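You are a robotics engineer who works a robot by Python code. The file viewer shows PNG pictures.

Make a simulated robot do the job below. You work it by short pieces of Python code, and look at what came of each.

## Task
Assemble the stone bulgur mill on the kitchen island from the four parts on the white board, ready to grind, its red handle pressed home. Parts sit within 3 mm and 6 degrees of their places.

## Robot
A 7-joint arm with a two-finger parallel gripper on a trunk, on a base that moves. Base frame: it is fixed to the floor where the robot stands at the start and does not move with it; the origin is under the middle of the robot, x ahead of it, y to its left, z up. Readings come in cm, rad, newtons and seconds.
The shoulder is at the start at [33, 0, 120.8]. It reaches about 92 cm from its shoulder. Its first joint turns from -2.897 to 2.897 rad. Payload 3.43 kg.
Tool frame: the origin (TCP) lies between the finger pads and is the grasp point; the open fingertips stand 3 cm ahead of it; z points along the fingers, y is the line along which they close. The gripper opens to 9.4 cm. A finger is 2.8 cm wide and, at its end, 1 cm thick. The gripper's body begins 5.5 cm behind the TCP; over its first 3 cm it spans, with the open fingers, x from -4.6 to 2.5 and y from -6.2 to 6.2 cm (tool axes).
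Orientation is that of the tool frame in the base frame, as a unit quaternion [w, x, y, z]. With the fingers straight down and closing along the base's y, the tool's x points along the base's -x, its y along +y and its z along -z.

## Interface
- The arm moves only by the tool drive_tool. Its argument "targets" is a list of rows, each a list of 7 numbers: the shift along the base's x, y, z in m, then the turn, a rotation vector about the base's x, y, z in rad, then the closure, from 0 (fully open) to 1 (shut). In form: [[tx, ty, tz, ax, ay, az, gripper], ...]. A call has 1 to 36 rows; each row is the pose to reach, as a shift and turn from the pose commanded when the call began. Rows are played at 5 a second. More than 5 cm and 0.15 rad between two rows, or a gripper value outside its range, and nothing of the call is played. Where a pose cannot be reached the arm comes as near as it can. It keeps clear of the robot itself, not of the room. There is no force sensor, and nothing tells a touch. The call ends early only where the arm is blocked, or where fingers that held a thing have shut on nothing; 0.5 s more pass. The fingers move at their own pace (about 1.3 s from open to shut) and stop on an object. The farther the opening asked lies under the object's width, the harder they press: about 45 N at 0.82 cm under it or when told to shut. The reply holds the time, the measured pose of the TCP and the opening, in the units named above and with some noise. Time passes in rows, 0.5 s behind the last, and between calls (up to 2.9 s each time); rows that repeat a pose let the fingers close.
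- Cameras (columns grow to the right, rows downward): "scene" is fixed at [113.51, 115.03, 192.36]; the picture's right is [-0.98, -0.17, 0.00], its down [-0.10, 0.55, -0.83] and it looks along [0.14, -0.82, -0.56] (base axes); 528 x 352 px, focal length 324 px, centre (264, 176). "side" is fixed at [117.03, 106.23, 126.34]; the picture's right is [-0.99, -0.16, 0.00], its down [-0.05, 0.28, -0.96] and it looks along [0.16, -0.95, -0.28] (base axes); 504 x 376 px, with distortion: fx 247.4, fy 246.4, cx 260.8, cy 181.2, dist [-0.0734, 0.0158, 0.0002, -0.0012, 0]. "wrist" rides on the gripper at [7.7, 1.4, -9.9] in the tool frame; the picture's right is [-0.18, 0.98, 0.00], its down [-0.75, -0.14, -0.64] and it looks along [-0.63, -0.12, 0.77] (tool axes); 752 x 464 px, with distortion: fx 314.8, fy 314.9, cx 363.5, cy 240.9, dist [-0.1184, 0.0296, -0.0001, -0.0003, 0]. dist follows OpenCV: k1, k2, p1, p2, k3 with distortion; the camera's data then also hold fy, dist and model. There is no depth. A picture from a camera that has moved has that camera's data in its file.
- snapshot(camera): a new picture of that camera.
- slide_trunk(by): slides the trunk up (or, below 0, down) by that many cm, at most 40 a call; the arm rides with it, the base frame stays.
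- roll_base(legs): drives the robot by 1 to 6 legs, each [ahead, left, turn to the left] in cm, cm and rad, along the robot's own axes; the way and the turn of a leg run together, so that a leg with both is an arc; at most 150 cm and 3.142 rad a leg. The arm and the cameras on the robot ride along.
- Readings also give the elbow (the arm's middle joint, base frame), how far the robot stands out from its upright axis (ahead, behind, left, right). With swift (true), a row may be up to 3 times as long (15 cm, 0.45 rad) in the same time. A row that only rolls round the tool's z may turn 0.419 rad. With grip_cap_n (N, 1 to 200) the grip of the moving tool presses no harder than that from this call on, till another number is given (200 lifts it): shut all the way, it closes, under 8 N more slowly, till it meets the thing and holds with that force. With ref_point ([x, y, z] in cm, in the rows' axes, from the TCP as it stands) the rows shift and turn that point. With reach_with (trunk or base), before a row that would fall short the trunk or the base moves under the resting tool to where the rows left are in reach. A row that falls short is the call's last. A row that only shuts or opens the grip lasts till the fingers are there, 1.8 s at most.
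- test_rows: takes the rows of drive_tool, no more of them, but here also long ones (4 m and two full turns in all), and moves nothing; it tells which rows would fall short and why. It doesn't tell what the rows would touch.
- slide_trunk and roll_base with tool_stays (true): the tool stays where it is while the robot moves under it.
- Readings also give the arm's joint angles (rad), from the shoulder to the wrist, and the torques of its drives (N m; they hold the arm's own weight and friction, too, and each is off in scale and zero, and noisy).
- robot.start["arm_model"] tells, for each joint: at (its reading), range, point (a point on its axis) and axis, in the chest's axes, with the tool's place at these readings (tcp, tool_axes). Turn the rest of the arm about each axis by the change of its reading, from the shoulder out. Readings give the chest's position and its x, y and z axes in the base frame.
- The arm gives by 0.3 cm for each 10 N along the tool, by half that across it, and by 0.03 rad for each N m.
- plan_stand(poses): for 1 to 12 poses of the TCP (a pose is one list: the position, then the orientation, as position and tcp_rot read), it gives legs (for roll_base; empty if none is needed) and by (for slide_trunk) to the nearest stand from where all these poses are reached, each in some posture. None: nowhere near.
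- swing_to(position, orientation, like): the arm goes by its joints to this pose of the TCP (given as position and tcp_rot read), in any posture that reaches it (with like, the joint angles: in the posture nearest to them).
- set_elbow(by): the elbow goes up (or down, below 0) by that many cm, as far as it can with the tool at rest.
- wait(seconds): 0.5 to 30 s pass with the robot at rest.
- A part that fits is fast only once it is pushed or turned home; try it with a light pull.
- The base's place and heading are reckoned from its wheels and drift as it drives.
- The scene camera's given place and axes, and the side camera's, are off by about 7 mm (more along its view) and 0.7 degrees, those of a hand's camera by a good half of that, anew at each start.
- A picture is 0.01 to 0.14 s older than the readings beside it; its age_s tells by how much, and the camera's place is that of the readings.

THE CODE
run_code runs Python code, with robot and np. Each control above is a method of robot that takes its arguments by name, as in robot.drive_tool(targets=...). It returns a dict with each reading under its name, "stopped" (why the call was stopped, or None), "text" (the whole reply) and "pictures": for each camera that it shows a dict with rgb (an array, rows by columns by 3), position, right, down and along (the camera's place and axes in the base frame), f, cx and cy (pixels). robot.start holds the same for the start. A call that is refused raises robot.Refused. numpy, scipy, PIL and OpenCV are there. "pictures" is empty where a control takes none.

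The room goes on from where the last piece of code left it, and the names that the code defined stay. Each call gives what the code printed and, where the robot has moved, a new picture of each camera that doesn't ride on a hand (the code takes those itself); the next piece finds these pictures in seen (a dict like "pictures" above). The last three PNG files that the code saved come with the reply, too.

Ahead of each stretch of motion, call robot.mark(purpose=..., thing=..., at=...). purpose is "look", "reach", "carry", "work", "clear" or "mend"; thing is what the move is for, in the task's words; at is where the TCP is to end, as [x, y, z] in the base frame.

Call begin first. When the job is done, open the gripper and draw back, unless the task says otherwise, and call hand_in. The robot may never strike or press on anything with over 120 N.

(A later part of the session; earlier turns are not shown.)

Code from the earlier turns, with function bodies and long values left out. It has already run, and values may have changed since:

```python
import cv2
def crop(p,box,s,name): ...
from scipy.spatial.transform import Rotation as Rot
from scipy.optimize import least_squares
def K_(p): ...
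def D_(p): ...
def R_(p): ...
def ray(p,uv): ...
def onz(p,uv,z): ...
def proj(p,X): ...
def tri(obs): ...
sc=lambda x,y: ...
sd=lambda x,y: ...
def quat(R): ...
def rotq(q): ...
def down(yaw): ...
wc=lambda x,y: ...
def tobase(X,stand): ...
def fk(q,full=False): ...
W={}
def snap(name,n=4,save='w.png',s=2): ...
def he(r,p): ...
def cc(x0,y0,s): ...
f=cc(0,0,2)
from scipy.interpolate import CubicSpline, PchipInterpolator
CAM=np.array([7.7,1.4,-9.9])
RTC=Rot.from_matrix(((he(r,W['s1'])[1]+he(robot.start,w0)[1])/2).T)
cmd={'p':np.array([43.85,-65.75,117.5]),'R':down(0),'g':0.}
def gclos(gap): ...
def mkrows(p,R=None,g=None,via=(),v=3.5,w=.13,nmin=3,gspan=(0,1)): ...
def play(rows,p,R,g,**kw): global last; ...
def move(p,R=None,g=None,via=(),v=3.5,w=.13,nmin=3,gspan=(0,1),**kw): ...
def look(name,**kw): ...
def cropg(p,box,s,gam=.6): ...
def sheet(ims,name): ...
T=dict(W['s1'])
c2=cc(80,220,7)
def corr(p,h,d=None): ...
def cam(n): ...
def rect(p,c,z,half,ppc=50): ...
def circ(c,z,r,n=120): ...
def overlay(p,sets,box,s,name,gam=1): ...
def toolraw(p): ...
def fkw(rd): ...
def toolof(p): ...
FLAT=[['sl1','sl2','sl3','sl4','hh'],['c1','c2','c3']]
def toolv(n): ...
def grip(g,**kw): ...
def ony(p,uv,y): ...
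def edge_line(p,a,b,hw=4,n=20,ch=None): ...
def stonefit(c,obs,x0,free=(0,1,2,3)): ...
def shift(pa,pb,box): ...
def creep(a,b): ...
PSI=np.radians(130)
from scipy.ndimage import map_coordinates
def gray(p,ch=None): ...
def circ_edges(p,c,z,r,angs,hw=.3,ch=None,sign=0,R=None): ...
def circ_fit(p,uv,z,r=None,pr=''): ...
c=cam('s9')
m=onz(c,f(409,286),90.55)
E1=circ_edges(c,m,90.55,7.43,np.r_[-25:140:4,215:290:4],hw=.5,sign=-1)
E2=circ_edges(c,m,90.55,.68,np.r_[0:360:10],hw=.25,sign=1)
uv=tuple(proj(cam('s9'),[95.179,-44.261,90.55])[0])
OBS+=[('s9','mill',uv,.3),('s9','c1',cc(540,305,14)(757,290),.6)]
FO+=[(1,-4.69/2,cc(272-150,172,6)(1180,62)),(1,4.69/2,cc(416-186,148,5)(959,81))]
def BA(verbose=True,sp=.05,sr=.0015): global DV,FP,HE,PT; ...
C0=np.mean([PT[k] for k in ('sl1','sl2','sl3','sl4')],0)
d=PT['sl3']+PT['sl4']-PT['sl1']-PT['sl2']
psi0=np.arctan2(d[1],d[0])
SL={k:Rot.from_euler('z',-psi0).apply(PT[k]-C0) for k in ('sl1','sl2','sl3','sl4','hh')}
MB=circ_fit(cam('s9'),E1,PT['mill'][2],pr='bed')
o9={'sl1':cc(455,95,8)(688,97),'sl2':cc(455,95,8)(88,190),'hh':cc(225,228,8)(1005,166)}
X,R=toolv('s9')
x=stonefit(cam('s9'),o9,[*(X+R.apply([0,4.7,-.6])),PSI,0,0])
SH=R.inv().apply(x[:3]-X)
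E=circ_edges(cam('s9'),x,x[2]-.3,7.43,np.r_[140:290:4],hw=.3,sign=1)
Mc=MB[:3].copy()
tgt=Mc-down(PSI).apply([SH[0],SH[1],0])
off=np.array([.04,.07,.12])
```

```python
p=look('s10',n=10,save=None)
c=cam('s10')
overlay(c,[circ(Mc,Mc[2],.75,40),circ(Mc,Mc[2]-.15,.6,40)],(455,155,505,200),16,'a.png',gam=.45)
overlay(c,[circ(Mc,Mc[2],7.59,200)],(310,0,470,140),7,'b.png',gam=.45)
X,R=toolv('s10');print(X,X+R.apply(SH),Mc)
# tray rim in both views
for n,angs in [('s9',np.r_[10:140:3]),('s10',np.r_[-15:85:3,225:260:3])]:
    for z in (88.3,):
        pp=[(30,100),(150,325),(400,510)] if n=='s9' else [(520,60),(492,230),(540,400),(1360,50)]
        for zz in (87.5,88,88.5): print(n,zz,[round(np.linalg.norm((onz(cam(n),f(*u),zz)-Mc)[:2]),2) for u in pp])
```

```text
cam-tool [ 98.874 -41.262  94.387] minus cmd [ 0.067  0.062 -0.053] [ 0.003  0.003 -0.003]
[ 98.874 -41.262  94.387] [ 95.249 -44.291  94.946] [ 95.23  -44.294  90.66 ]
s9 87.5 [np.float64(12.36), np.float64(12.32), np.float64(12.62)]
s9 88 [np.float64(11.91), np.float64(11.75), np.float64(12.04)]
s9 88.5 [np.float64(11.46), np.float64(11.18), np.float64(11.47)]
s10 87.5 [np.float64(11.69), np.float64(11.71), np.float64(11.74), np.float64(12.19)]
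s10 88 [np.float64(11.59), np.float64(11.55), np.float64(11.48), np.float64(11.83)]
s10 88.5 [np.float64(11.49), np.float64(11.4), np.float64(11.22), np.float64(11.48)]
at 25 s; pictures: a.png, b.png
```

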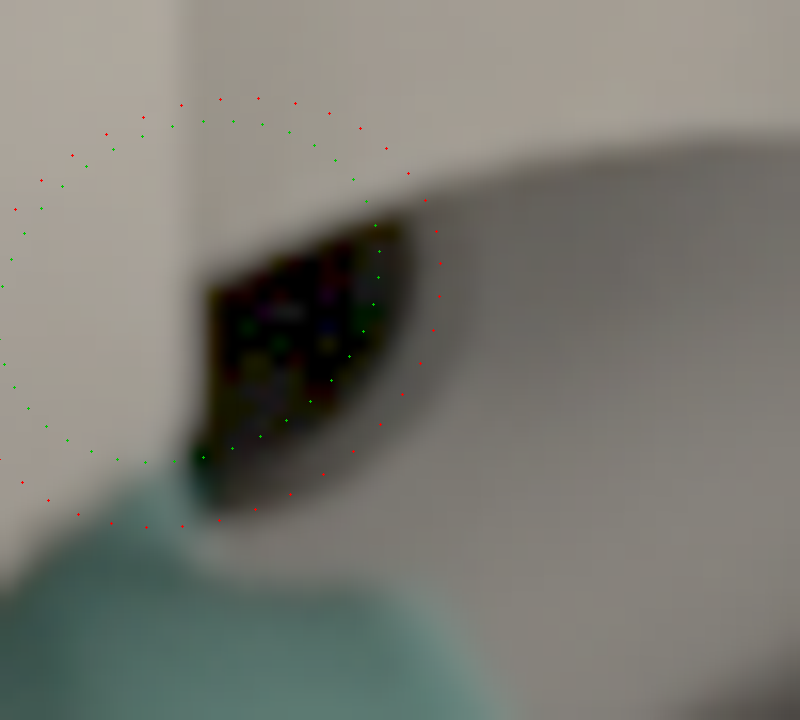

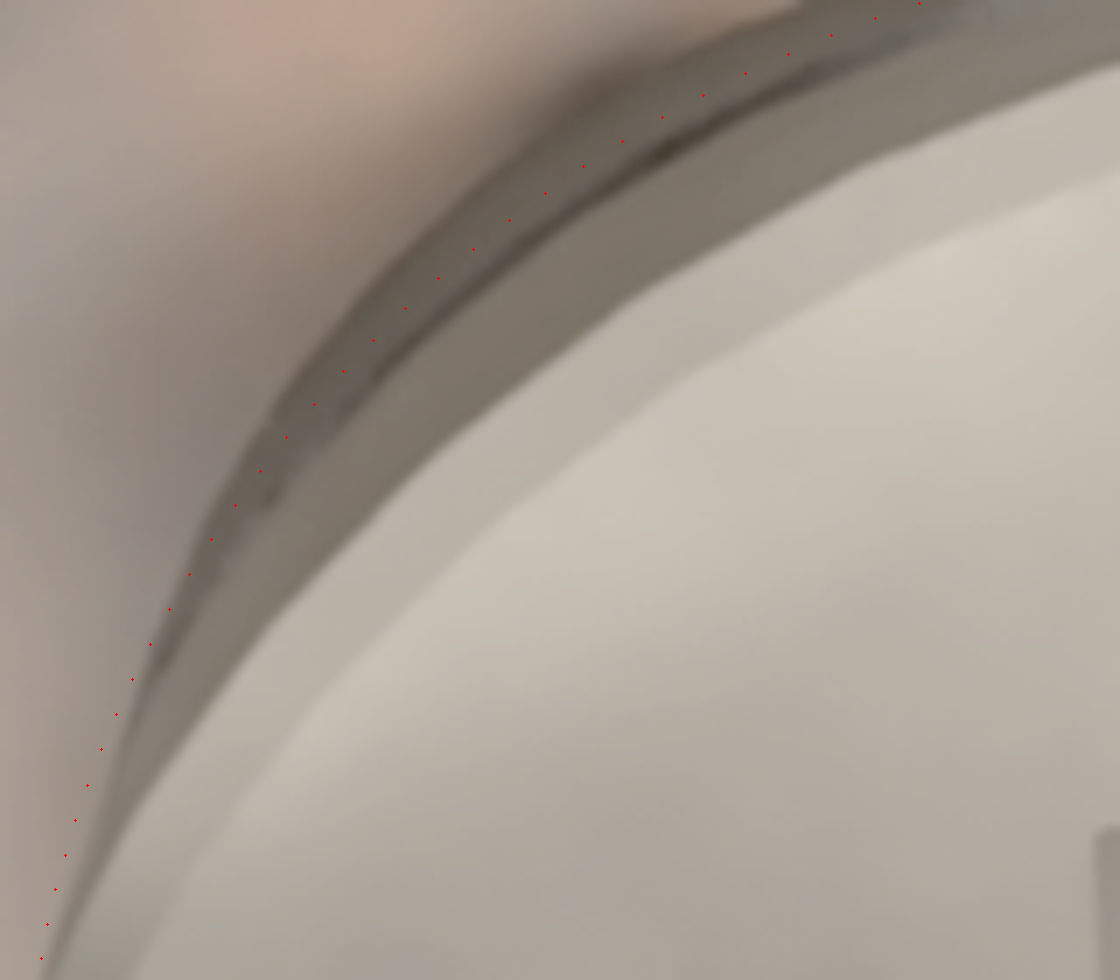

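```python
def rays_c(p,uv): 
    x=cv2.undistortPointsIter(np.array(uv,float).reshape(-1,1,2),K_(p),D_(p),None,None,(3,100,1e-9))[:,0];return np.c_[x,np.ones(len(x))]
CE=[]  # view, centre name, z name, r name, rays, sigma px, uv
PAR={'zb':90.8,'rb':7.5,'zt':88.6,'rt':11.3,'rh':.6,'zh':90.65}
def addc(v,cn,zn,rn,uv,s=None):
    s=s or .3*np.sqrt(max(len(uv),4)/4);CE.append((v,cn,zn,rn,rays_c(W[v],uv),s,np.array(uv)))
def trace(p,pts,hw=2.5,step=6,ch=None,sign=0):
    pts=np.array(pts,float);d=np.r_[0,np.cumsum(np.linalg.norm(np.diff(pts,axis=0),axis=1))];sp=CubicSpline(d,pts);g=gray(p,ch);s=np.linspace(-hw,hw,61);out=[]
    for t in np.arange(0,d[-1],step):
        e=sp(t,1);e/=np.linalg.norm(e);Q=sp(t)+s[:,None]*[-e[1],e[0]]
        v=map_coordinates(g,[Q[:,1],Q[:,0]],order=3,mode='nearest');gr=np.gradient(v);gr=np.abs(gr) if sign==0 else sign*gr
        k=gr.argmax();lo=hi=k
        while lo>0 and gr[lo-1]>.6*gr[k]:lo-=1
        while hi<60 and gr[hi+1]>.6*gr[k]:hi+=1
        if gr[k]<=0 or lo==0 or hi==60: continue
        w=gr[lo:hi+1]-.6*gr[k];out.append((Q[lo:hi+1]*w[:,None]).sum(0)/w.sum())
    return np.array(out)
def inl(c,uv,z,tol=.04):
    x=circ_fit(c,uv,z);P=np.array([onz(c,u,z)[:2] for u in uv]);return uv[np.abs(np.linalg.norm(P-x[:2],axis=1)-x[3])<tol]
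addc('s9','mill','mill','rb',inl(cam('s9'),E1,90.7))
bb=cc(310,0,7);hb=cc(455,155,16)
addc('s10','mill','mill','rb',trace(W['s10'],[bb(810,58),bb(660,140),bb(520,232),bb(380,360)],hw=2.5,sign=1))
addc('s10','mill','zh','rh',trace(W['s10'],[hb(412,240),hb(402,330),hb(340,415),hb(280,452)],step=2))
addc('s9','mill','zh','rh',circ_edges(cam('s9'),[95.19,-44.38],90.66,.62,np.r_[10:130:10],hw=.15,sign=1))
addc('s2','mill','mill','rb',trace(W['s2'],[c2(213,590),c2(228,520),c2(300,465),c2(450,443),c2(650,477),c2(800,545),c2(910,615)]))
addc('s2','mill','zt','rt',trace(W['s2'],[c2(300,180),c2(450,170),c2(650,200),c2(850,275),c2(1015,368)]))
addc('s9','mill','zt','rt',trace(W['s9'],[f(31,100),f(75,215),f(150,330),f(270,443),f(400,505),f(490,523)],hw=4,ch=[0,0,1]))
addc('s10','mill','zt','rt',np.r_[trace(W['s10'],[f(545,10),f(520,60),f(497,150),f(492,230),f(508,325),f(540,400)],hw=4,ch=[0,0,1]),trace(W['s10'],[f(1358,8),f(1360,50),f(1357,110)],hw=4,ch=[0,0,1])])
def BA(verbose=True,sp=.05,sr=.0015):
    global HE,PT,DV,FP,PAR
    views=sorted({o[0] for o in OBS}|{o[0] for o in CE});names=sorted({o[1] for o in OBS if sum(k[1]==o[1] for k in OBS)>1}|{o[1] for o in CE})
    X0=[PT[n] if n in PT else tri([(cam(o[0]),o[2]) for o in OBS if o[1]==n])[0] for n in names]
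    ob=[o for o in OBS if o[1] in names];pk=list(PAR);k0=10+len(pk);k1=k0+6*len(views)
    obr=[rays_c(W[o[0]],[o[2]])[0] for o in ob];fr=rays_c(T,[o[2] for o in FO]);TO={v:toolof(W[v]) for v in views}
    def un(x): return x[:6],x[6:10],dict(zip(views,x[k0:k1].reshape(-1,6))),dict(zip(names,x[k1:].reshape(-1,3))),dict(zip(pk,x[10:k0]))
    def res(x,info=False):
        h,fp,dv,pt,pa=un(x);r=[];Rh=(Rot.from_rotvec(h[3:])*RTC).as_matrix();cams={};inf=[]
        for v in views:
            R=(Rot.from_rotvec(dv[v][3:])*TO[v][1]).as_matrix();cams[v]=(TO[v][0]+dv[v][:3]+R@(CAM+h[:3]),R@Rh)
        for (v,n,uv,s),rr in zip(ob,obr):
            Y=(pt[n]-cams[v][0])@cams[v][1];r.append((Y[:2]/Y[2]-rr[:2])*314.8/s)
        for (sx,y,uv),rr in zip(FO,fr):
            Y=(np.array([sx*fp[0]+fp[3],y+np.sign(y)*fp[1],fp[2]])-CAM-h[:3])@Rh;r.append((Y[:2]/Y[2]-rr[:2])*314.8/.4)
        for v,cn,zn,rn,rr,s,_ in CE:
            o,M=cams[v];z=pt[zn][2] if zn in pt else pa[zn];D=rr@M.T;P=o+D*((z-o[2])/D[:,2])[:,None];e=P[:,:2]-pt[cn][:2];L=np.linalg.norm(e,axis=1);e/=L[:,None]
            pj=lambda Q:(lambda Y:Y[:,:2]/Y[:,2:])((Q-o)@M)
            Q=np.c_[pt[cn][:2]+e*pa[rn],P[:,2]];a=pj(Q);t=pj(Q+.01*np.c_[-e[:,1],e[:,0],0*L])-a;t/=np.linalg.norm(t,axis=1)[:,None];dd=rr[:,:2]-a
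            px=(dd[:,0]*t[:,1]-dd[:,1]*t[:,0])*314.8;r.append(px/s);inf.append((v,cn,rn,len(px),round(px.mean(),2),round(px.std(),2)))
        r+=[h[:3]/.4,h[3:]/.007,[(fp[0]-1.38)/.05,fp[1]/.3,(fp[2]-3)/.05,fp[3]/.03,(pt['c3'][2]+fp[2]-88.97)/.07]]
        for v in views: r+=[dv[v][:3]/([.4,.4,sp] if v=='s0' else sp),dv[v][3:]/([sr,sr,.005] if v=='s0' else sr)]
        for grp in FLAT:
            z=np.array([pt[k][2] for k in grp if k in pt])
            if len(z)>1: r.append((z-z.mean())/.02)
        r.append((x[10:k0]-x00[10:k0])/5);r.append((x[k1:]-x00[k1:])/10)
        return inf if info else np.concatenate(r)
    x00=np.r_[HE,FP,[PAR[k] for k in pk],np.zeros(6*len(views)),np.ravel(X0)]
    s=least_squares(res,x00,x_scale='jac')
    HE,FP,DV,PT,PAR=un(s.x);sd=np.sqrt(np.diag(np.linalg.inv(s.jac.T@s.jac)));sdd=un(sd)
    print('HE',HE[:3],HE[3:]*1000,'sd',sd[:3],sd[3:6]*1000,'FP',FP,'cost',round(2*s.cost,1));print({k:(round(float(PAR[k]),3),round(float(sdd[4][k]),3)) for k in PAR})
    for n in names:
        if verbose is True or n in verbose: print(n,PT[n],sdd[3][n],[(o[0],np.round(s.fun[2*i:2*i+2]*o[3],1).tolist()) for i,o in enumerate(ob) if o[1]==n])
    for v in DV:
        if verbose is True or v in verbose: print(v,DV[v],[i[1:4]+(float(i[4]),float(i[5])) for i in res(s.x,True) if i[0]==v])
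BA()
X,R=toolv('s10');x=stonefit(cam('s10'),o9,[*(X+R.apply([0,4.7,-.6])),PSI,0,0]);print(x[:3]-PT['mill'],X)
```

```text
circle [ 95.219 -44.319] z 90.7 r 7.572 n 53 med 0.0085
HE [ 0.555 -0.331 -0.236] [ 0.718 -6.937  2.029] sd [0.049 0.022 0.079] [1.049 1.137 1.133] FP [ 1.365  0.095  3.004 -0.017] cost 57.7
{'zb': (90.8, 5.0), 'rb': (7.52, 0.02), 'zt': (88.36, 0.084), 'rt': (11.503, 0.028), 'rh': (0.634, 0.028), 'zh': (90.607, 0.096)}
barhole [ 49.966 -87.791  87.654] [0.094 0.142 0.197] [('s0', [0.0, 0.0]), ('s1', [-0.0, -0.0])]
c1 [ 50.089 -40.846  85.927] [0.068 0.063 0.076] [('s0', [0.1, 0.5]), ('s1', [0.6, -0.1]), ('s9', [0.6, -0.8])]
c2 [  61.326 -102.488   85.931] [0.125 0.162 0.078] [('s0', [0.1, -0.1]), ('s1', [-0.1, 0.0])]
c3 [ 86.489 -65.349  85.934] [0.091 0.055 0.074] [('s1', [-0.3, -0.6]), ('s2', [-0.2, -0.1]), ('s3', [0.2, 0.2]), ('s5b', [-0.1, 0.0])]
hh [ 65.213 -61.072  89.631] [0.035 0.045 0.085] [('s0', [-0.1, -0.1]), ('s1', [0.0, 0.0]), ('s2', [-0.0, 0.0]), ('s3', [0.1, -0.2])]
mill [ 95.19  -44.349  90.772] [0.042 0.053 0.083] [('s2', [-0.2, 0.4]), ('s3', [-0.2, -0.1]), ('s5b', [-0.0, -0.0]), ('s9', [0.0, 0.1])]
pinh [ 73.215 -65.381  87.811] [0.109 0.058 0.154] [('s1', [-0.1, 0.1]), ('s2', [0.1, -0.2]), ('s3', [0.3, -0.1]), ('s5b', [-0.3, 0.3])]
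pintop [ 73.163 -65.396  95.037] [0.063 0.051 0.085] [('s1', [0.4, 0.6]), ('s2', [-0.0, -0.0]), ('s3', [-0.3, 0.1]), ('s5b', [0.4, -0.3])]
sl1 [ 57.811 -64.79   89.628] [0.038 0.046 0.086] [('s1', [-0.0, -0.2]), ('s2', [-0.2, 0.1]), ('s3', [0.0, -0.0])]
sl2 [ 60.104 -65.051  89.624] [0.036 0.046 0.086] [('s1', [-0.4, 0.3]), ('s2', [0.3, -0.1]), ('s3', [-0.1, 0.1])]
sl3 [ 58.865 -55.785  89.628] [0.042 0.054 0.086] [('s1', [0.1, 0.0]), ('s2', [-0.1, 0.1]), ('s0', [-0.8, -0.7])]
sl4 [ 61.1   -56.029  89.624] [0.043 0.054 0.086] [('s1', [-0.3, 0.3]), ('s2', [0.2, 0.0]), ('s0', [0.6, 0.3])]
s0 [ 0.173  0.01  -0.014  0.001  0.    -0.002] []
s1 [ 0.003 -0.013  0.042  0.     0.    -0.001] []
s10 [ 0.002 -0.011  0.003  0.001  0.     0.   ] [('mill', 'rb', 13, 0.05, 0.22), ('mill', 'rh', 9, 0.03, 0.05), ('mill', 'rt', 43, -0.02, 0.2)]
s2 [-0.033 -0.012  0.005 -0.     0.    -0.001] [('mill', 'rb', 20, 0.01, 0.18), ('mill', 'rt', 18, 0.07, 0.08)]
s3 [ 0.03   0.032 -0.004  0.001  0.    -0.001] []
s5b [ 0.025 -0.014  0.004 -0.    -0.001 -0.001] []
s9 [-0.031  0.016 -0.019 -0.    -0.     0.003] [('mill', 'rb', 49, -0.11, 0.22), ('mill', 'rh', 12, -0.03, 0.1), ('mill', 'rt', 56, 0.07, 0.13)]
stone [ 95.263 -44.317  94.942] [130.075   0.      0.   ] res [-0.167  0.047  0.177 -0.133 -0.019  0.114]
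[0.074 0.032 4.171] [ 98.876 -41.273  94.39 ]
at 25 s; pictures: none, as the robot has not moved
```

```python
move(cmd['p']+[-.07,-.03,-.8],via=[cmd['p']+[-.07,-.03,-.3]],v=.3)
p=look('s11',save=None);creep('s10','s11')
Mc=PT['mill'].copy()
overlay(cam('s11'),[circ(Mc,Mc[2],.8,40),circ(Mc,PAR['zh'],PAR['rh'],40)],(455,155,505,200),12,'a.png',gam=.45)
X,R=toolv('s11');x=stonefit(cam('s11'),o9,[*(X+R.apply([0,4.7,-.6])),PSI,0,0]);print(x[:3]-PT['mill'],X)
```

```text
cmd [ 98.737 -41.355  93.64 ] read [98.73, -41.42, 93.86] rot err [ 0.001  0.002 -0.003] gap 5.7 stopped None
 q [0.902, 1.518, -1.676, 1.117, -1.573, 1.456, 1.091] tau [-0.86, 29.49, 10.32, 0.06, 1.25, 0.65, -0.08] chest [41.68, -24.08, 120.59] t 25.6
 cam-tool [ 98.767 -41.359  93.88 ] minus cmd [ 0.03  -0.004  0.24 ] [-0.001  0.003 -0.004]
s10 s11 [(array([0.07 , 0.044], dtype=float32), 0.999), (array([ 0.01 , -0.012], dtype=float32), 0.999), (array([-0.023,  0.039], dtype=float32), 0.999)]
stone [ 95.148 -44.394  94.438] [129.955   0.      0.   ] res [-0.279  0.07   0.298 -0.21  -0.035  0.186]
[-0.042 -0.045  3.666] [ 98.767 -41.359  93.88 ]
at 26 s; pictures: scene, side, a.png
```

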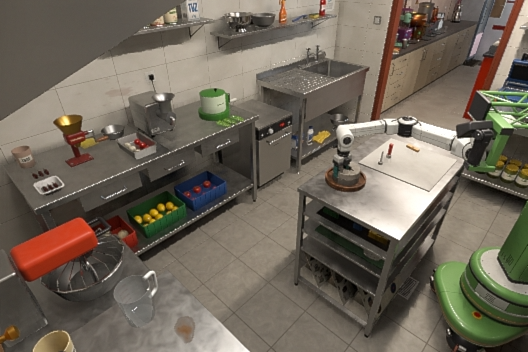

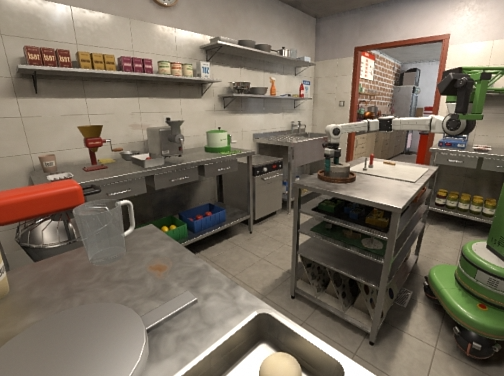

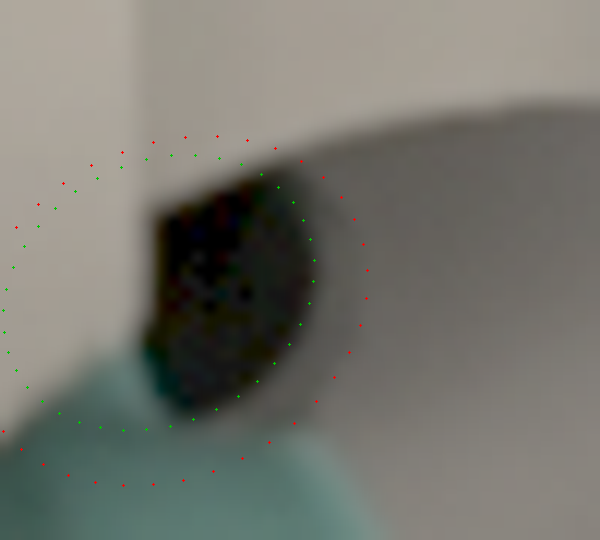

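```python
robot.mark(purpose='clear',thing='upper millstone',at=[95,-44.6,103])
grip(gclos(7.0))
move([95,-44.6,103],via=[cmd['p']+[0,0,5]],v=2.8)
p=look('s12',n=8)
crop(W['s12'],(270,0,490,215),5,'a.png')
```

```text
cmd [ 98.737 -41.355  93.64 ] read [98.69, -41.47, 93.84] rot err [-0.    -0.    -0.003] gap 7.01 stopped None
 q [0.904, 1.517, -1.677, 1.119, -1.574, 1.454, 1.089] tau [-0.18, 23.8, 6.64, 0.2, 0.97, 0.01, -0.09] chest [41.65, -24.07, 120.61] t 26.4
cmd [ 95.  -44.6 103. ] read [95.03, -44.49, 102.98] rot err [ 0.001  0.002 -0.003] gap 7.02 stopped None
 q [1.038, 1.651, -1.602, 1.258, -1.485, 1.567, 1.089] tau [-1.28, 24.27, 7.78, -0.66, 1.08, 0.03, -0.12] chest [41.65, -24.07, 120.6] t 28.6
 cam-tool [ 95.049 -44.477 103.122] minus cmd [0.049 0.123 0.122] [ 0.     0.002 -0.002]
at 29 s; pictures: scene, side, w.png, a.png
```

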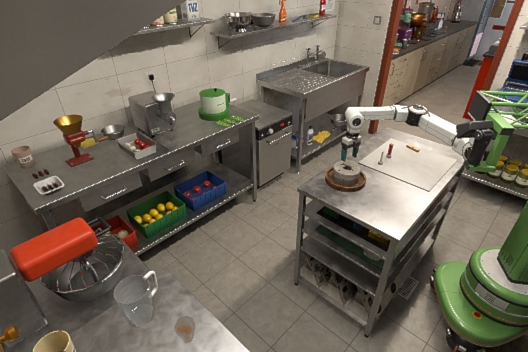

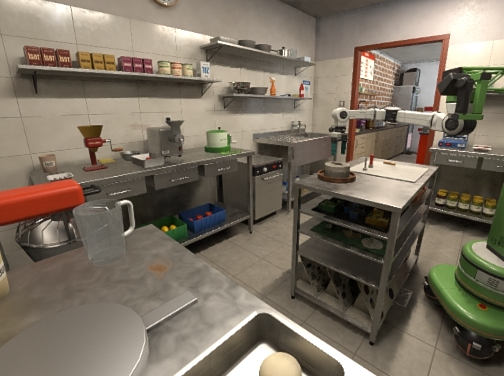

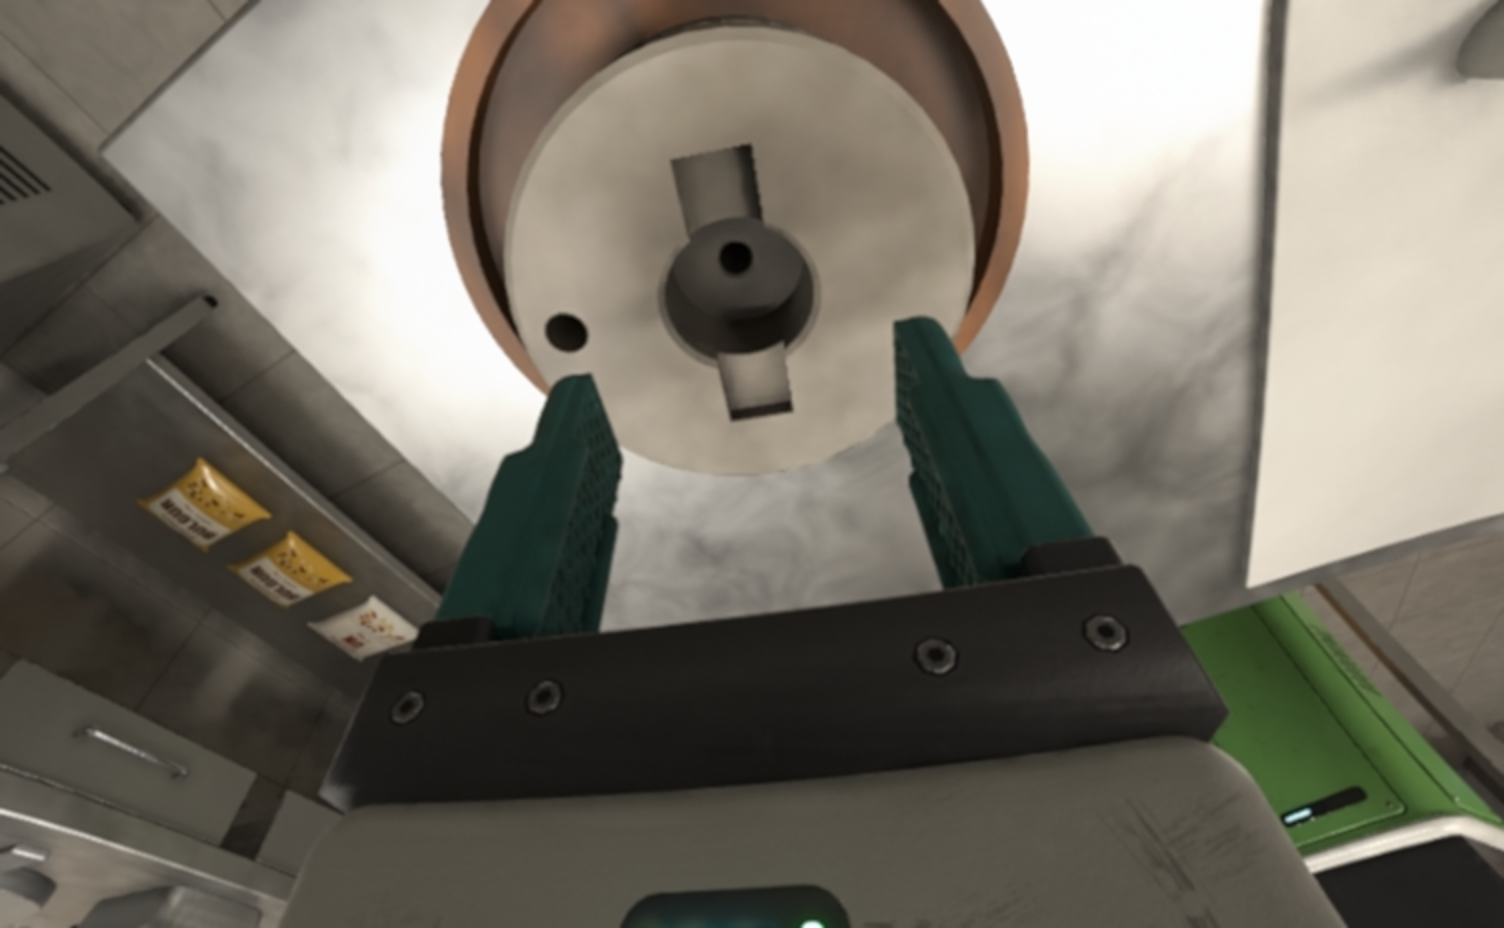

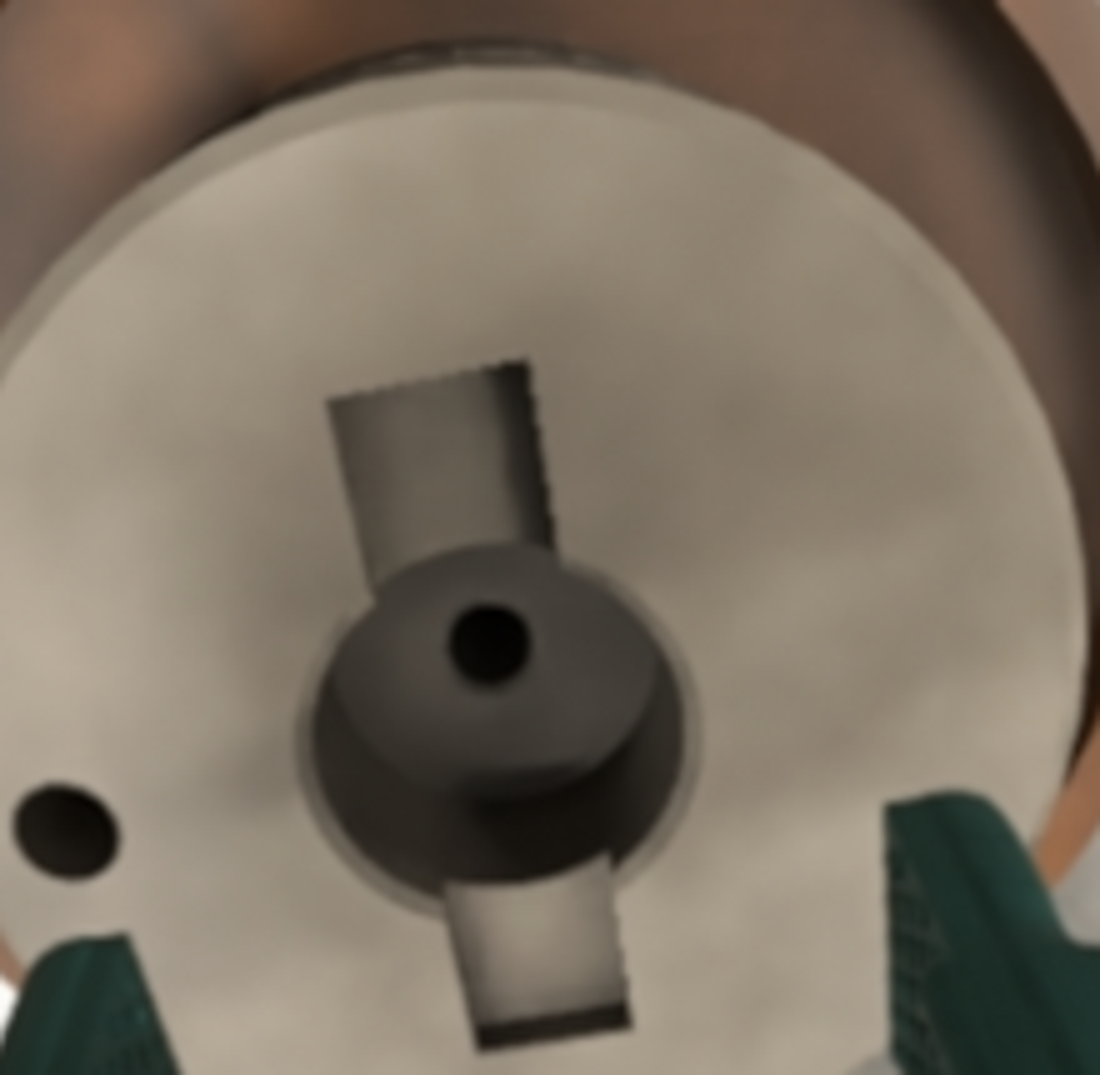

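```python
a12=cc(270,0,5)
o12={'sl1':a12(529,356),'sl2':a12(325,400),'sl3':a12(634,1028),'sl4':a12(477,1055),'hh':a12(67,833)}
c=cam('s12')
addc('s12','mill','zh','rh',circ_edges(c,PT['mill'],PAR['zh'],PAR['rh'],np.r_[0:360:15],hw=.2,sign=1))
addc('s12','mill','zt','rt',circ_edges(c,PT['mill'],PAR['zt'],PAR['rt'],np.r_[5:85:4,185:260:4],hw=.3,sign=1,ch=[0,0,1]))
OBS+=[('s12','c1',f(1248,587),.6),('s12','tc',f(101,151),.6),('s10','tc',f(1,171),.8)]
OBS+=[('s12','m'+k,u,.35) for k,u in o12.items()]+[('s11','m'+k,u,.35) for k,u in o9.items()]
addc('s11','mill','zt','rt',circ_edges(cam('s11'),PT['mill'],PAR['zt'],PAR['rt'],np.r_[-15:55:3],hw=.3,sign=1,ch=[0,0,1]))
addc('s11','mill','zh','rh',circ_edges(cam('s11'),PT['mill'],PAR['zh'],PAR['rh'],np.r_[150:225:10],hw=.15,sign=1))
FLAT.append(['msl1','msl2','msl3','msl4','mhh'])
BA(['mill','msl1','msl2','mhh','pintop','pinh','s11','s12','tc','c1'])
MS=stonefit(cam('s12'),o12,[95.15,-44.39,94.45,PSI,0,0]);print(MS[:3]-PT['mill'])
PIN=PT['pintop'].copy()
robot.mark(purpose='reach',thing='steel pin (spindle)',at=[PIN[0],PIN[1],94.9])
move([PIN[0]-.03,PIN[1]-.05,99.3],g=gclos(3.6),via=[[78,-60.7,102.3]],v=3.8,gspan=(0,.6))
p=look('s13',n=6,save=None)
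overlay(cam('s13'),[circ(PT['pinh'],PT['pinh'][2],1.5,40),circ(PIN,PIN[2],.42,20)],(0,0,752,464),2,'w.png')
crop(W['s13'],(320,90,420,210),9,'a.png')
```

```text
HE [ 0.552 -0.333 -0.226] [ 0.596 -7.118  2.086] sd [0.048 0.02  0.078] [0.917 1.048 1.035] FP [ 1.364  0.092  3.004 -0.017] cost 68.7
{'zb': (90.8, 5.0), 'rb': (7.514, 0.017), 'zt': (88.358, 0.08), 'rt': (11.498, 0.022), 'rh': (0.604, 0.01), 'zh': (90.66, 0.081)}
c1 [ 50.083 -40.878  85.934] [0.066 0.057 0.075] [('s0', [0.0, 0.4]), ('s1', [0.5, -0.1]), ('s9', [0.8, -0.8]), ('s12', [-0.4, 0.3])]
mhh [ 99.553 -40.585  94.304] [0.041 0.061 0.092] [('s12', [-0.0, -0.1]), ('s11', [0.0, 0.1])]
mill [ 95.182 -44.345  90.773] [0.034 0.044 0.08 ] [('s2', [-0.2, 0.4]), ('s3', [-0.2, -0.1]), ('s5b', [-0.0, -0.0]), ('s9', [0.0, 0.1])]
msl1 [ 97.122 -48.607  94.312] [0.041 0.047 0.091] [('s12', [0.1, 0.2]), ('s11', [-0.1, -0.1])]
msl2 [ 98.912 -47.089  94.302] [0.039 0.048 0.092] [('s12', [-0.2, 0.0]), ('s11', [0.1, 0.0])]
pinh [ 73.21  -65.376  87.814] [0.109 0.057 0.154] [('s1', [-0.1, 0.0]), ('s2', [0.1, -0.2]), ('s3', [0.3, -0.1]), ('s5b', [-0.3, 0.3])]
pintop [ 73.158 -65.393  95.037] [0.062 0.049 0.084] [('s1', [0.4, 0.6]), ('s2', [-0.0, -0.0]), ('s3', [-0.3, 0.1]), ('s5b', [0.4, -0.3])]
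tc [121.693 -33.632  84.508] [0.456 0.37  0.538] [('s12', [0.0, 0.1]), ('s10', [-0.0, -0.2])]
s11 [ 0.009  0.014 -0.023  0.     0.     0.   ] [('mill', 'rt', 21, -0.02, 0.13), ('mill', 'rh', 8, -0.02, 0.12)]
s12 [-0.002 -0.025  0.012 -0.    -0.    -0.001] [('mill', 'rh', 21, 0.08, 0.13), ('mill', 'rt', 35, 0.06, 0.28)]
stone [ 95.12  -44.405  94.475] [129.975   0.      0.   ] res [-0.028  0.205 -0.115 -0.17  -0.166  0.27   0.397 -0.169 -0.047 -0.139]
[-0.062 -0.06   3.702]
cmd [ 73.128 -65.443  99.3  ] read [73.19, -65.32, 99.2] rot err [-0.002 -0.004 -0.003] gap 3.64 stopped None
 q [1.702, 1.585, -1.618, 1.504, -1.555, 1.52, 0.674] tau [0.08, 21.52, 8.47, 0.15, 0.88, -0.16, -0.02] chest [41.56, -24.11, 120.95] t 31.3
 cam-tool [ 73.17  -65.347  99.333] minus cmd [0.042 0.095 0.033] [-0.002 -0.004 -0.003]
at 31 s; pictures: scene, side, w.png, a.png
```

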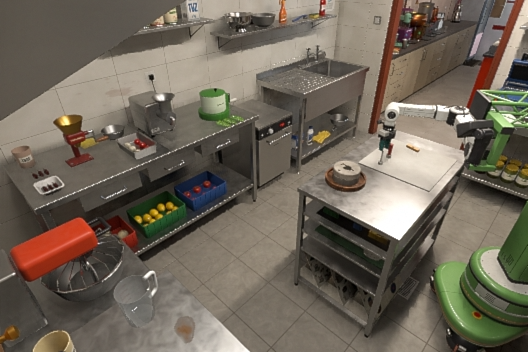

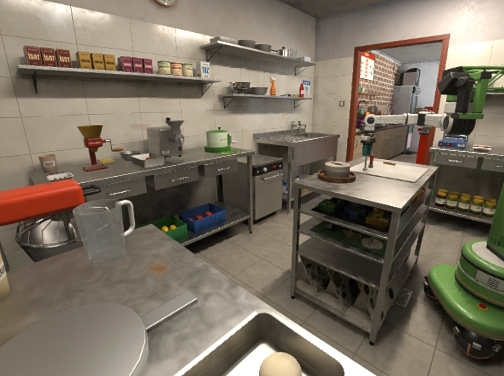

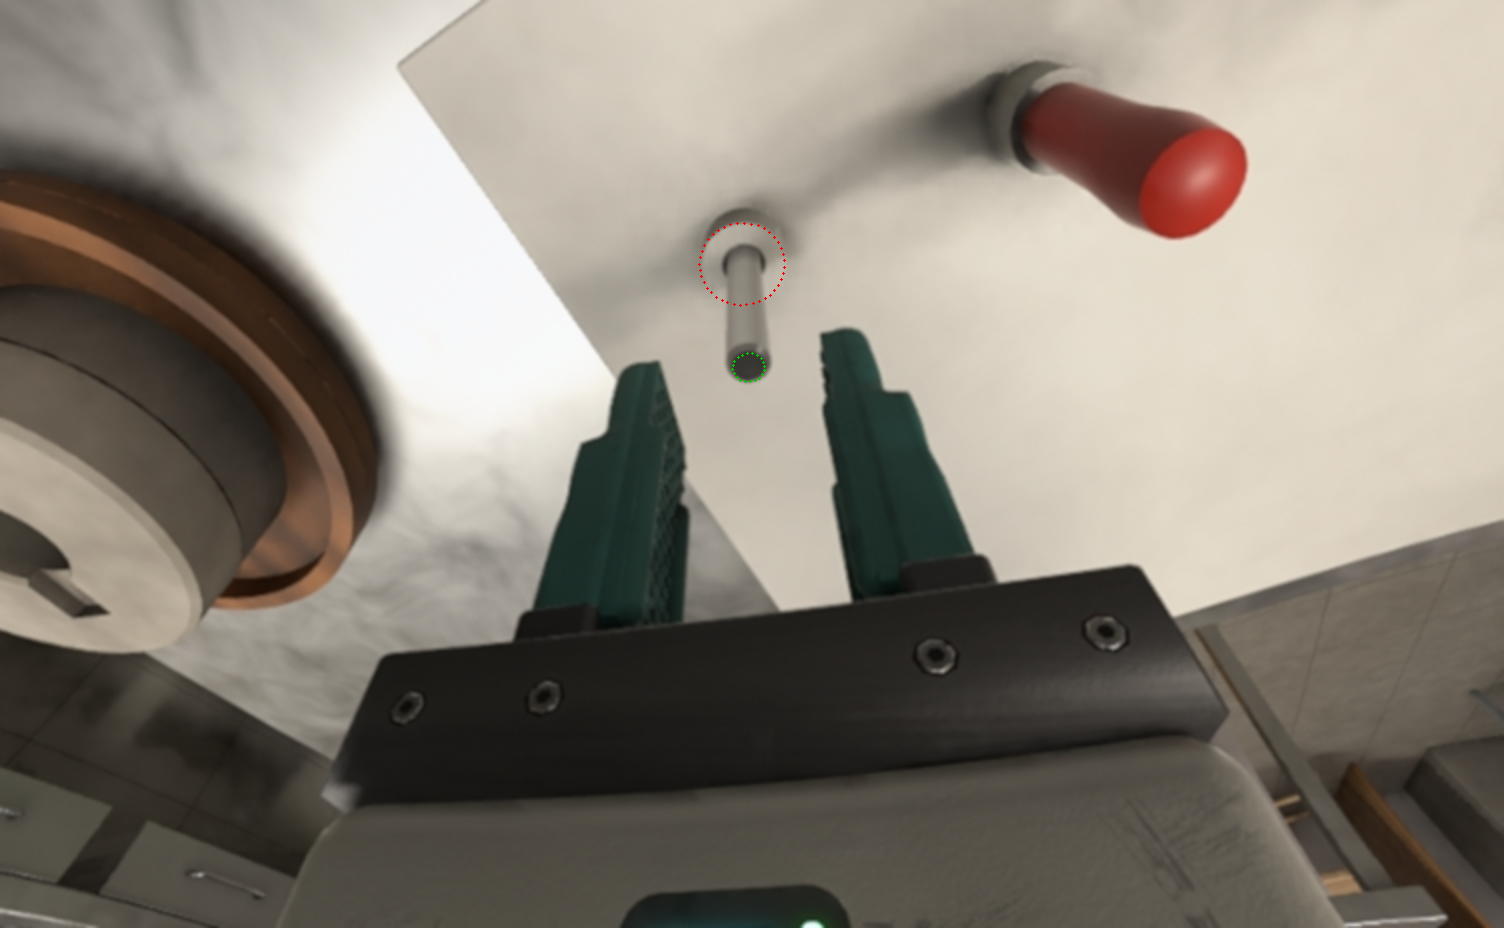

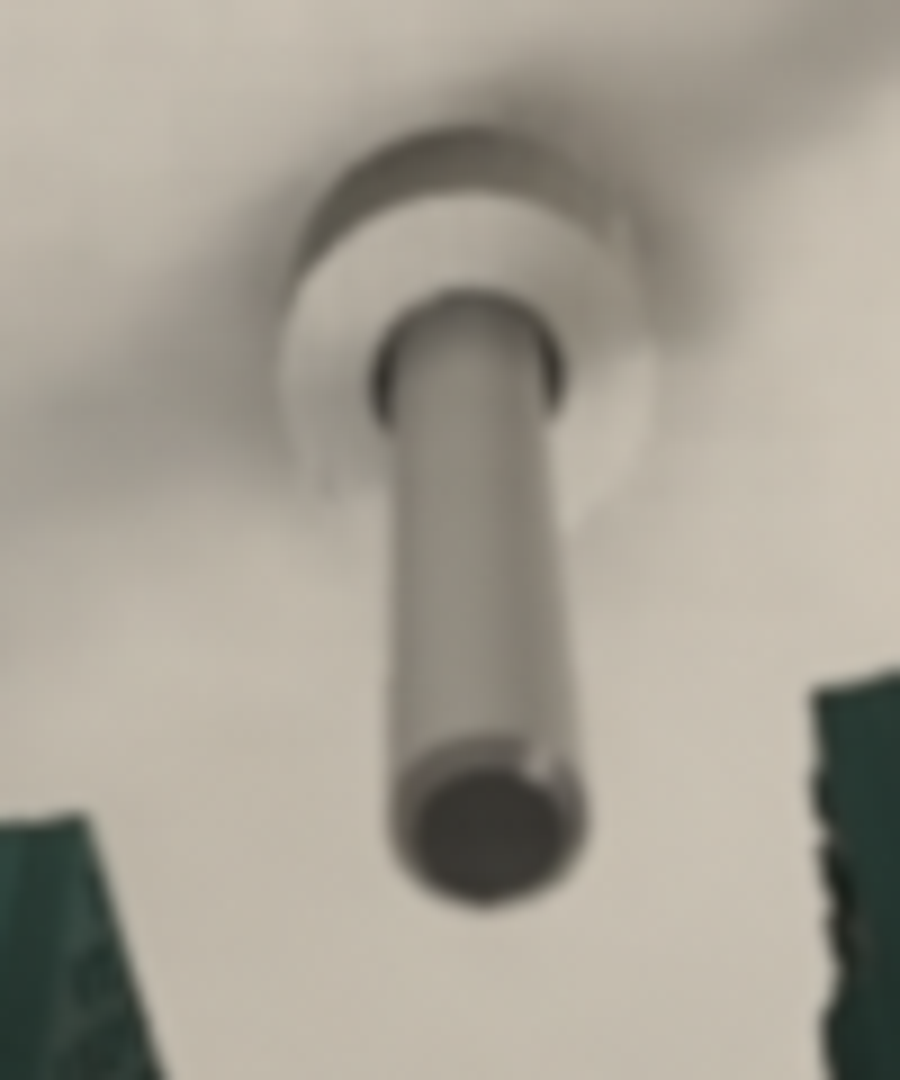

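```python
a13=cc(320,90,9)
OBS+=[('s13','pintop',a13(490,836),.3),('s13','pinh',a13(468,384),.4),('s13','c3',f(398,67),.6),('s13','msl4',f(74,616),.8),('s13','msl3',f(108,613),.8)]
BA(['mill','pintop','pinh','s13','c3','msl4','msl3'])
PIN=PT['pintop'].copy();X,R=toolv('s13');off=X-cmd['p'];print(off)
tg=np.array([PIN[0],PIN[1],PIN[2]-.3])-off
move(tg,g=gclos(2.6),v=1.8)
grip(1.)
p=look('s14',save=None)
robot.mark(purpose='carry',thing='steel pin (spindle)',at=[95.18,-44.35,97.6])
move(cmd['p']+[0,0,4],v=1.5)
p=look('s15',n=6)
sheet([cropg(W[n],(320,110,430,310),5,.8) for n in ('s14','s15')],'a.png')
```

```text
HE [ 0.548 -0.343 -0.206] [ 0.125 -7.216  1.851] sd [0.046 0.018 0.076] [0.856 1.038 0.995] FP [ 1.362  0.086  3.003 -0.01 ] cost 82.3
{'zb': (90.8, 5.0), 'rb': (7.52, 0.016), 'zt': (88.317, 0.078), 'rt': (11.507, 0.021), 'rh': (0.605, 0.01), 'zh': (90.623, 0.079)}
c3 [ 86.337 -65.355  85.975] [0.061 0.047 0.07 ] [('s1', [-0.4, -0.7]), ('s2', [0.1, -0.4]), ('s3', [0.1, 0.2]), ('s5b', [-0.1, -0.0]), ('s13', [-0.6, -0.1])]
mill [ 95.175 -44.337  90.733] [0.033 0.042 0.077] [('s2', [-0.2, 0.4]), ('s3', [-0.2, -0.0]), ('s5b', [-0.0, 0.0]), ('s9', [0.1, 0.1])]
msl3 [ 91.322 -41.614  94.337] [0.046 0.056 0.088] [('s12', [-0.2, -0.1]), ('s13', [1.3, -0.7])]
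msl4 [ 93.031 -40.089  94.311] [0.046 0.06  0.089] [('s12', [0.1, 0.0]), ('s13', [-0.7, 0.7])]
pinh [ 73.18  -65.378  87.803] [0.041 0.043 0.081] [('s1', [-0.2, 0.0]), ('s2', [0.1, -0.3]), ('s3', [0.2, -0.1]), ('s5b', [-0.3, 0.3]), ('s13', [-0.0, 0.0])]
pintop [ 73.18  -65.385  94.98 ] [0.037 0.042 0.072] [('s1', [0.5, 0.6]), ('s2', [-0.2, 0.1]), ('s3', [-0.2, -0.3]), ('s5b', [0.3, -0.3]), ('s13', [0.0, 0.1])]
s13 [ 0.013  0.028  0.025 -0.    -0.001  0.001] []
[0.055 0.123 0.058]
cmd [ 73.124 -65.508  94.622] read [73.1, -65.36, 94.73] rot err [-0.002 -0.004 -0.003] gap 2.56 stopped None
 q [1.698, 1.522, -1.674, 1.487, -1.611, 1.461, 0.668] tau [-0.6, 21.59, 8.17, 0.52, 0.91, -0.1, -0.02] chest [41.56, -24.12, 120.95] t 32.5
cmd [ 73.124 -65.508  94.622] read [73.11, -65.37, 94.69] rot err [-0.002 -0.004 -0.003] gap 1.07 stopped None
 q [1.696, 1.522, -1.674, 1.487, -1.611, 1.461, 0.667] tau [-0.83, 22.0, 7.91, 0.6, 0.95, -0.07, -0.04] chest [41.56, -24.11, 120.95] t 33.2
 cam-tool [ 73.122 -65.408  94.688] minus cmd [-0.002  0.1    0.066] [-0.001 -0.003 -0.002]
cmd [ 73.124 -65.508  98.622] read [73.31, -65.38, 98.61] rot err [ 0.    -0.004 -0.003] gap 1.06 stopped None
 q [1.7, 1.58, -1.63, 1.497, -1.559, 1.508, 0.67] tau [-1.05, 22.4, 8.44, -0.26, 1.17, 0.02, -0.12] chest [41.56, -24.12, 120.95] t 34.5
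 cam-tool [ 73.199 -65.471  98.661] minus cmd [0.075 0.037 0.039] [-0.002 -0.004 -0.004]
at 34 s; pictures: scene, side, w.png, a.png
```

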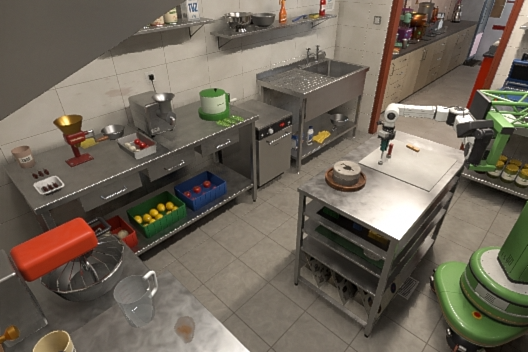

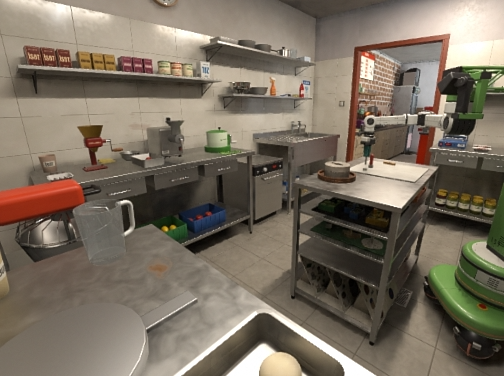

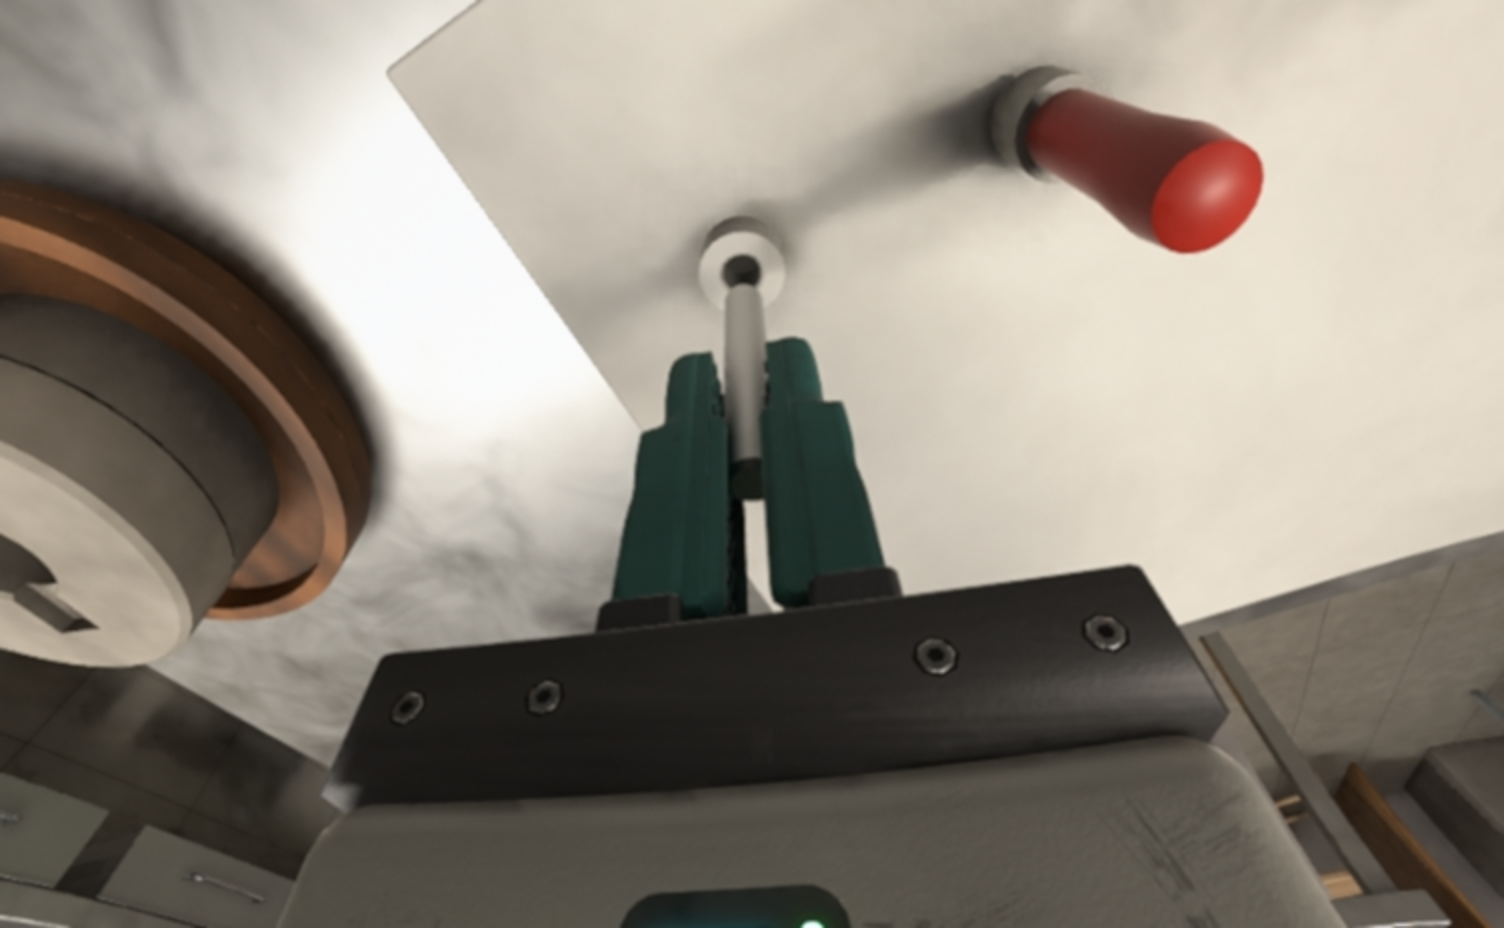

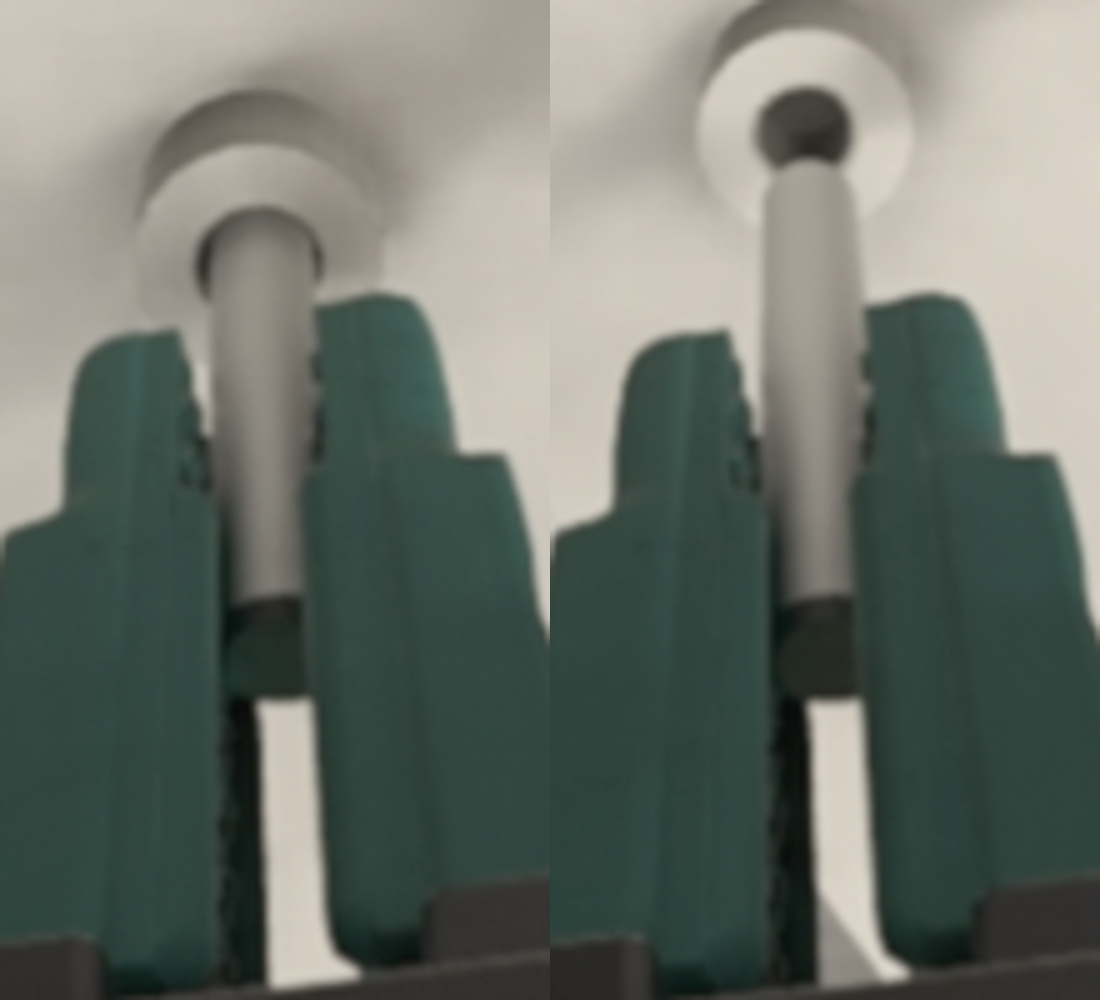

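```python
OBS+=[('s14','pinh',cc(320,110,5)(260,267),.4),('s15','pinh',cc(210,110,5)(804,133),.3),('s15','c3',f(387,72),.6)]
BA(['pinh','s14','s15','mill'])
t=corr(T,HE);t['rgb']=W['s15']['rgb']
X,R=toolv('s14');print('top',R.inv().apply(PT['pintop']-X),'holder',R.inv().apply(PT['pinh']-X),'floor',R.inv().apply([*PT['pinh'][:2],PT['c3'][2]]-X))
a15=cc(210,110,5)
Le=trace(W['s15'],[a15(763,235),a15(761,290),a15(761,340)],step=3);Re=trace(W['s15'],[a15(858,225),a15(861,260),a15(863,295)],step=3)
def tang(E):
    return np.array([(lambda o,d:(o[0]*d[1]-o[1]*d[0])/np.hypot(d[0],d[1]))(*ray(t,u)) for u in E])
print(tang(Le),tang(Re))
overlay(t,[circ([0,0],8.72,.42,30),circ([0,0],8.2,.57,30),circ([0,0],-.3,.42,30),circ([0,0],-.15,.57,30)],(345,120,400,260),8,'a.png',gam=.7)
```

```text
HE [ 0.551 -0.344 -0.205] [ 0.11  -7.338  1.836] sd [0.044 0.018 0.075] [0.845 1.035 0.985] FP [ 1.362  0.086  3.003 -0.009] cost 87.8
{'zb': (90.8, 5.0), 'rb': (7.521, 0.016), 'zt': (88.313, 0.078), 'rt': (11.508, 0.021), 'rh': (0.605, 0.01), 'zh': (90.62, 0.079)}
mill [ 95.175 -44.338  90.73 ] [0.033 0.041 0.077] [('s2', [-0.2, 0.4]), ('s3', [-0.2, -0.1]), ('s5b', [-0.0, 0.0]), ('s9', [0.1, 0.1])]
pinh [ 73.186 -65.38   87.792] [0.03  0.037 0.074] [('s1', [-0.1, 0.0]), ('s2', [0.1, -0.3]), ('s3', [0.2, -0.1]), ('s5b', [-0.3, 0.3]), ('s13', [-0.1, -0.1]), ('s14', [-0.1, -0.2]), ('s15', [0.1, 0.2])]
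s14 [ 0.045 -0.034 -0.026 -0.    -0.    -0.   ] []
s15 [-0.041  0.051  0.044  0.001  0.     0.   ] []
top [-0.032 -0.045 -0.313] holder [-0.053 -0.042  6.87 ] floor [-0.058 -0.039  8.683]
[-0.591 -0.588 -0.592 -0.59  -0.589 -0.594 -0.605 -0.6  ] [0.566 0.564 0.56  0.562 0.569]
at 34 s; pictures: a.png
```

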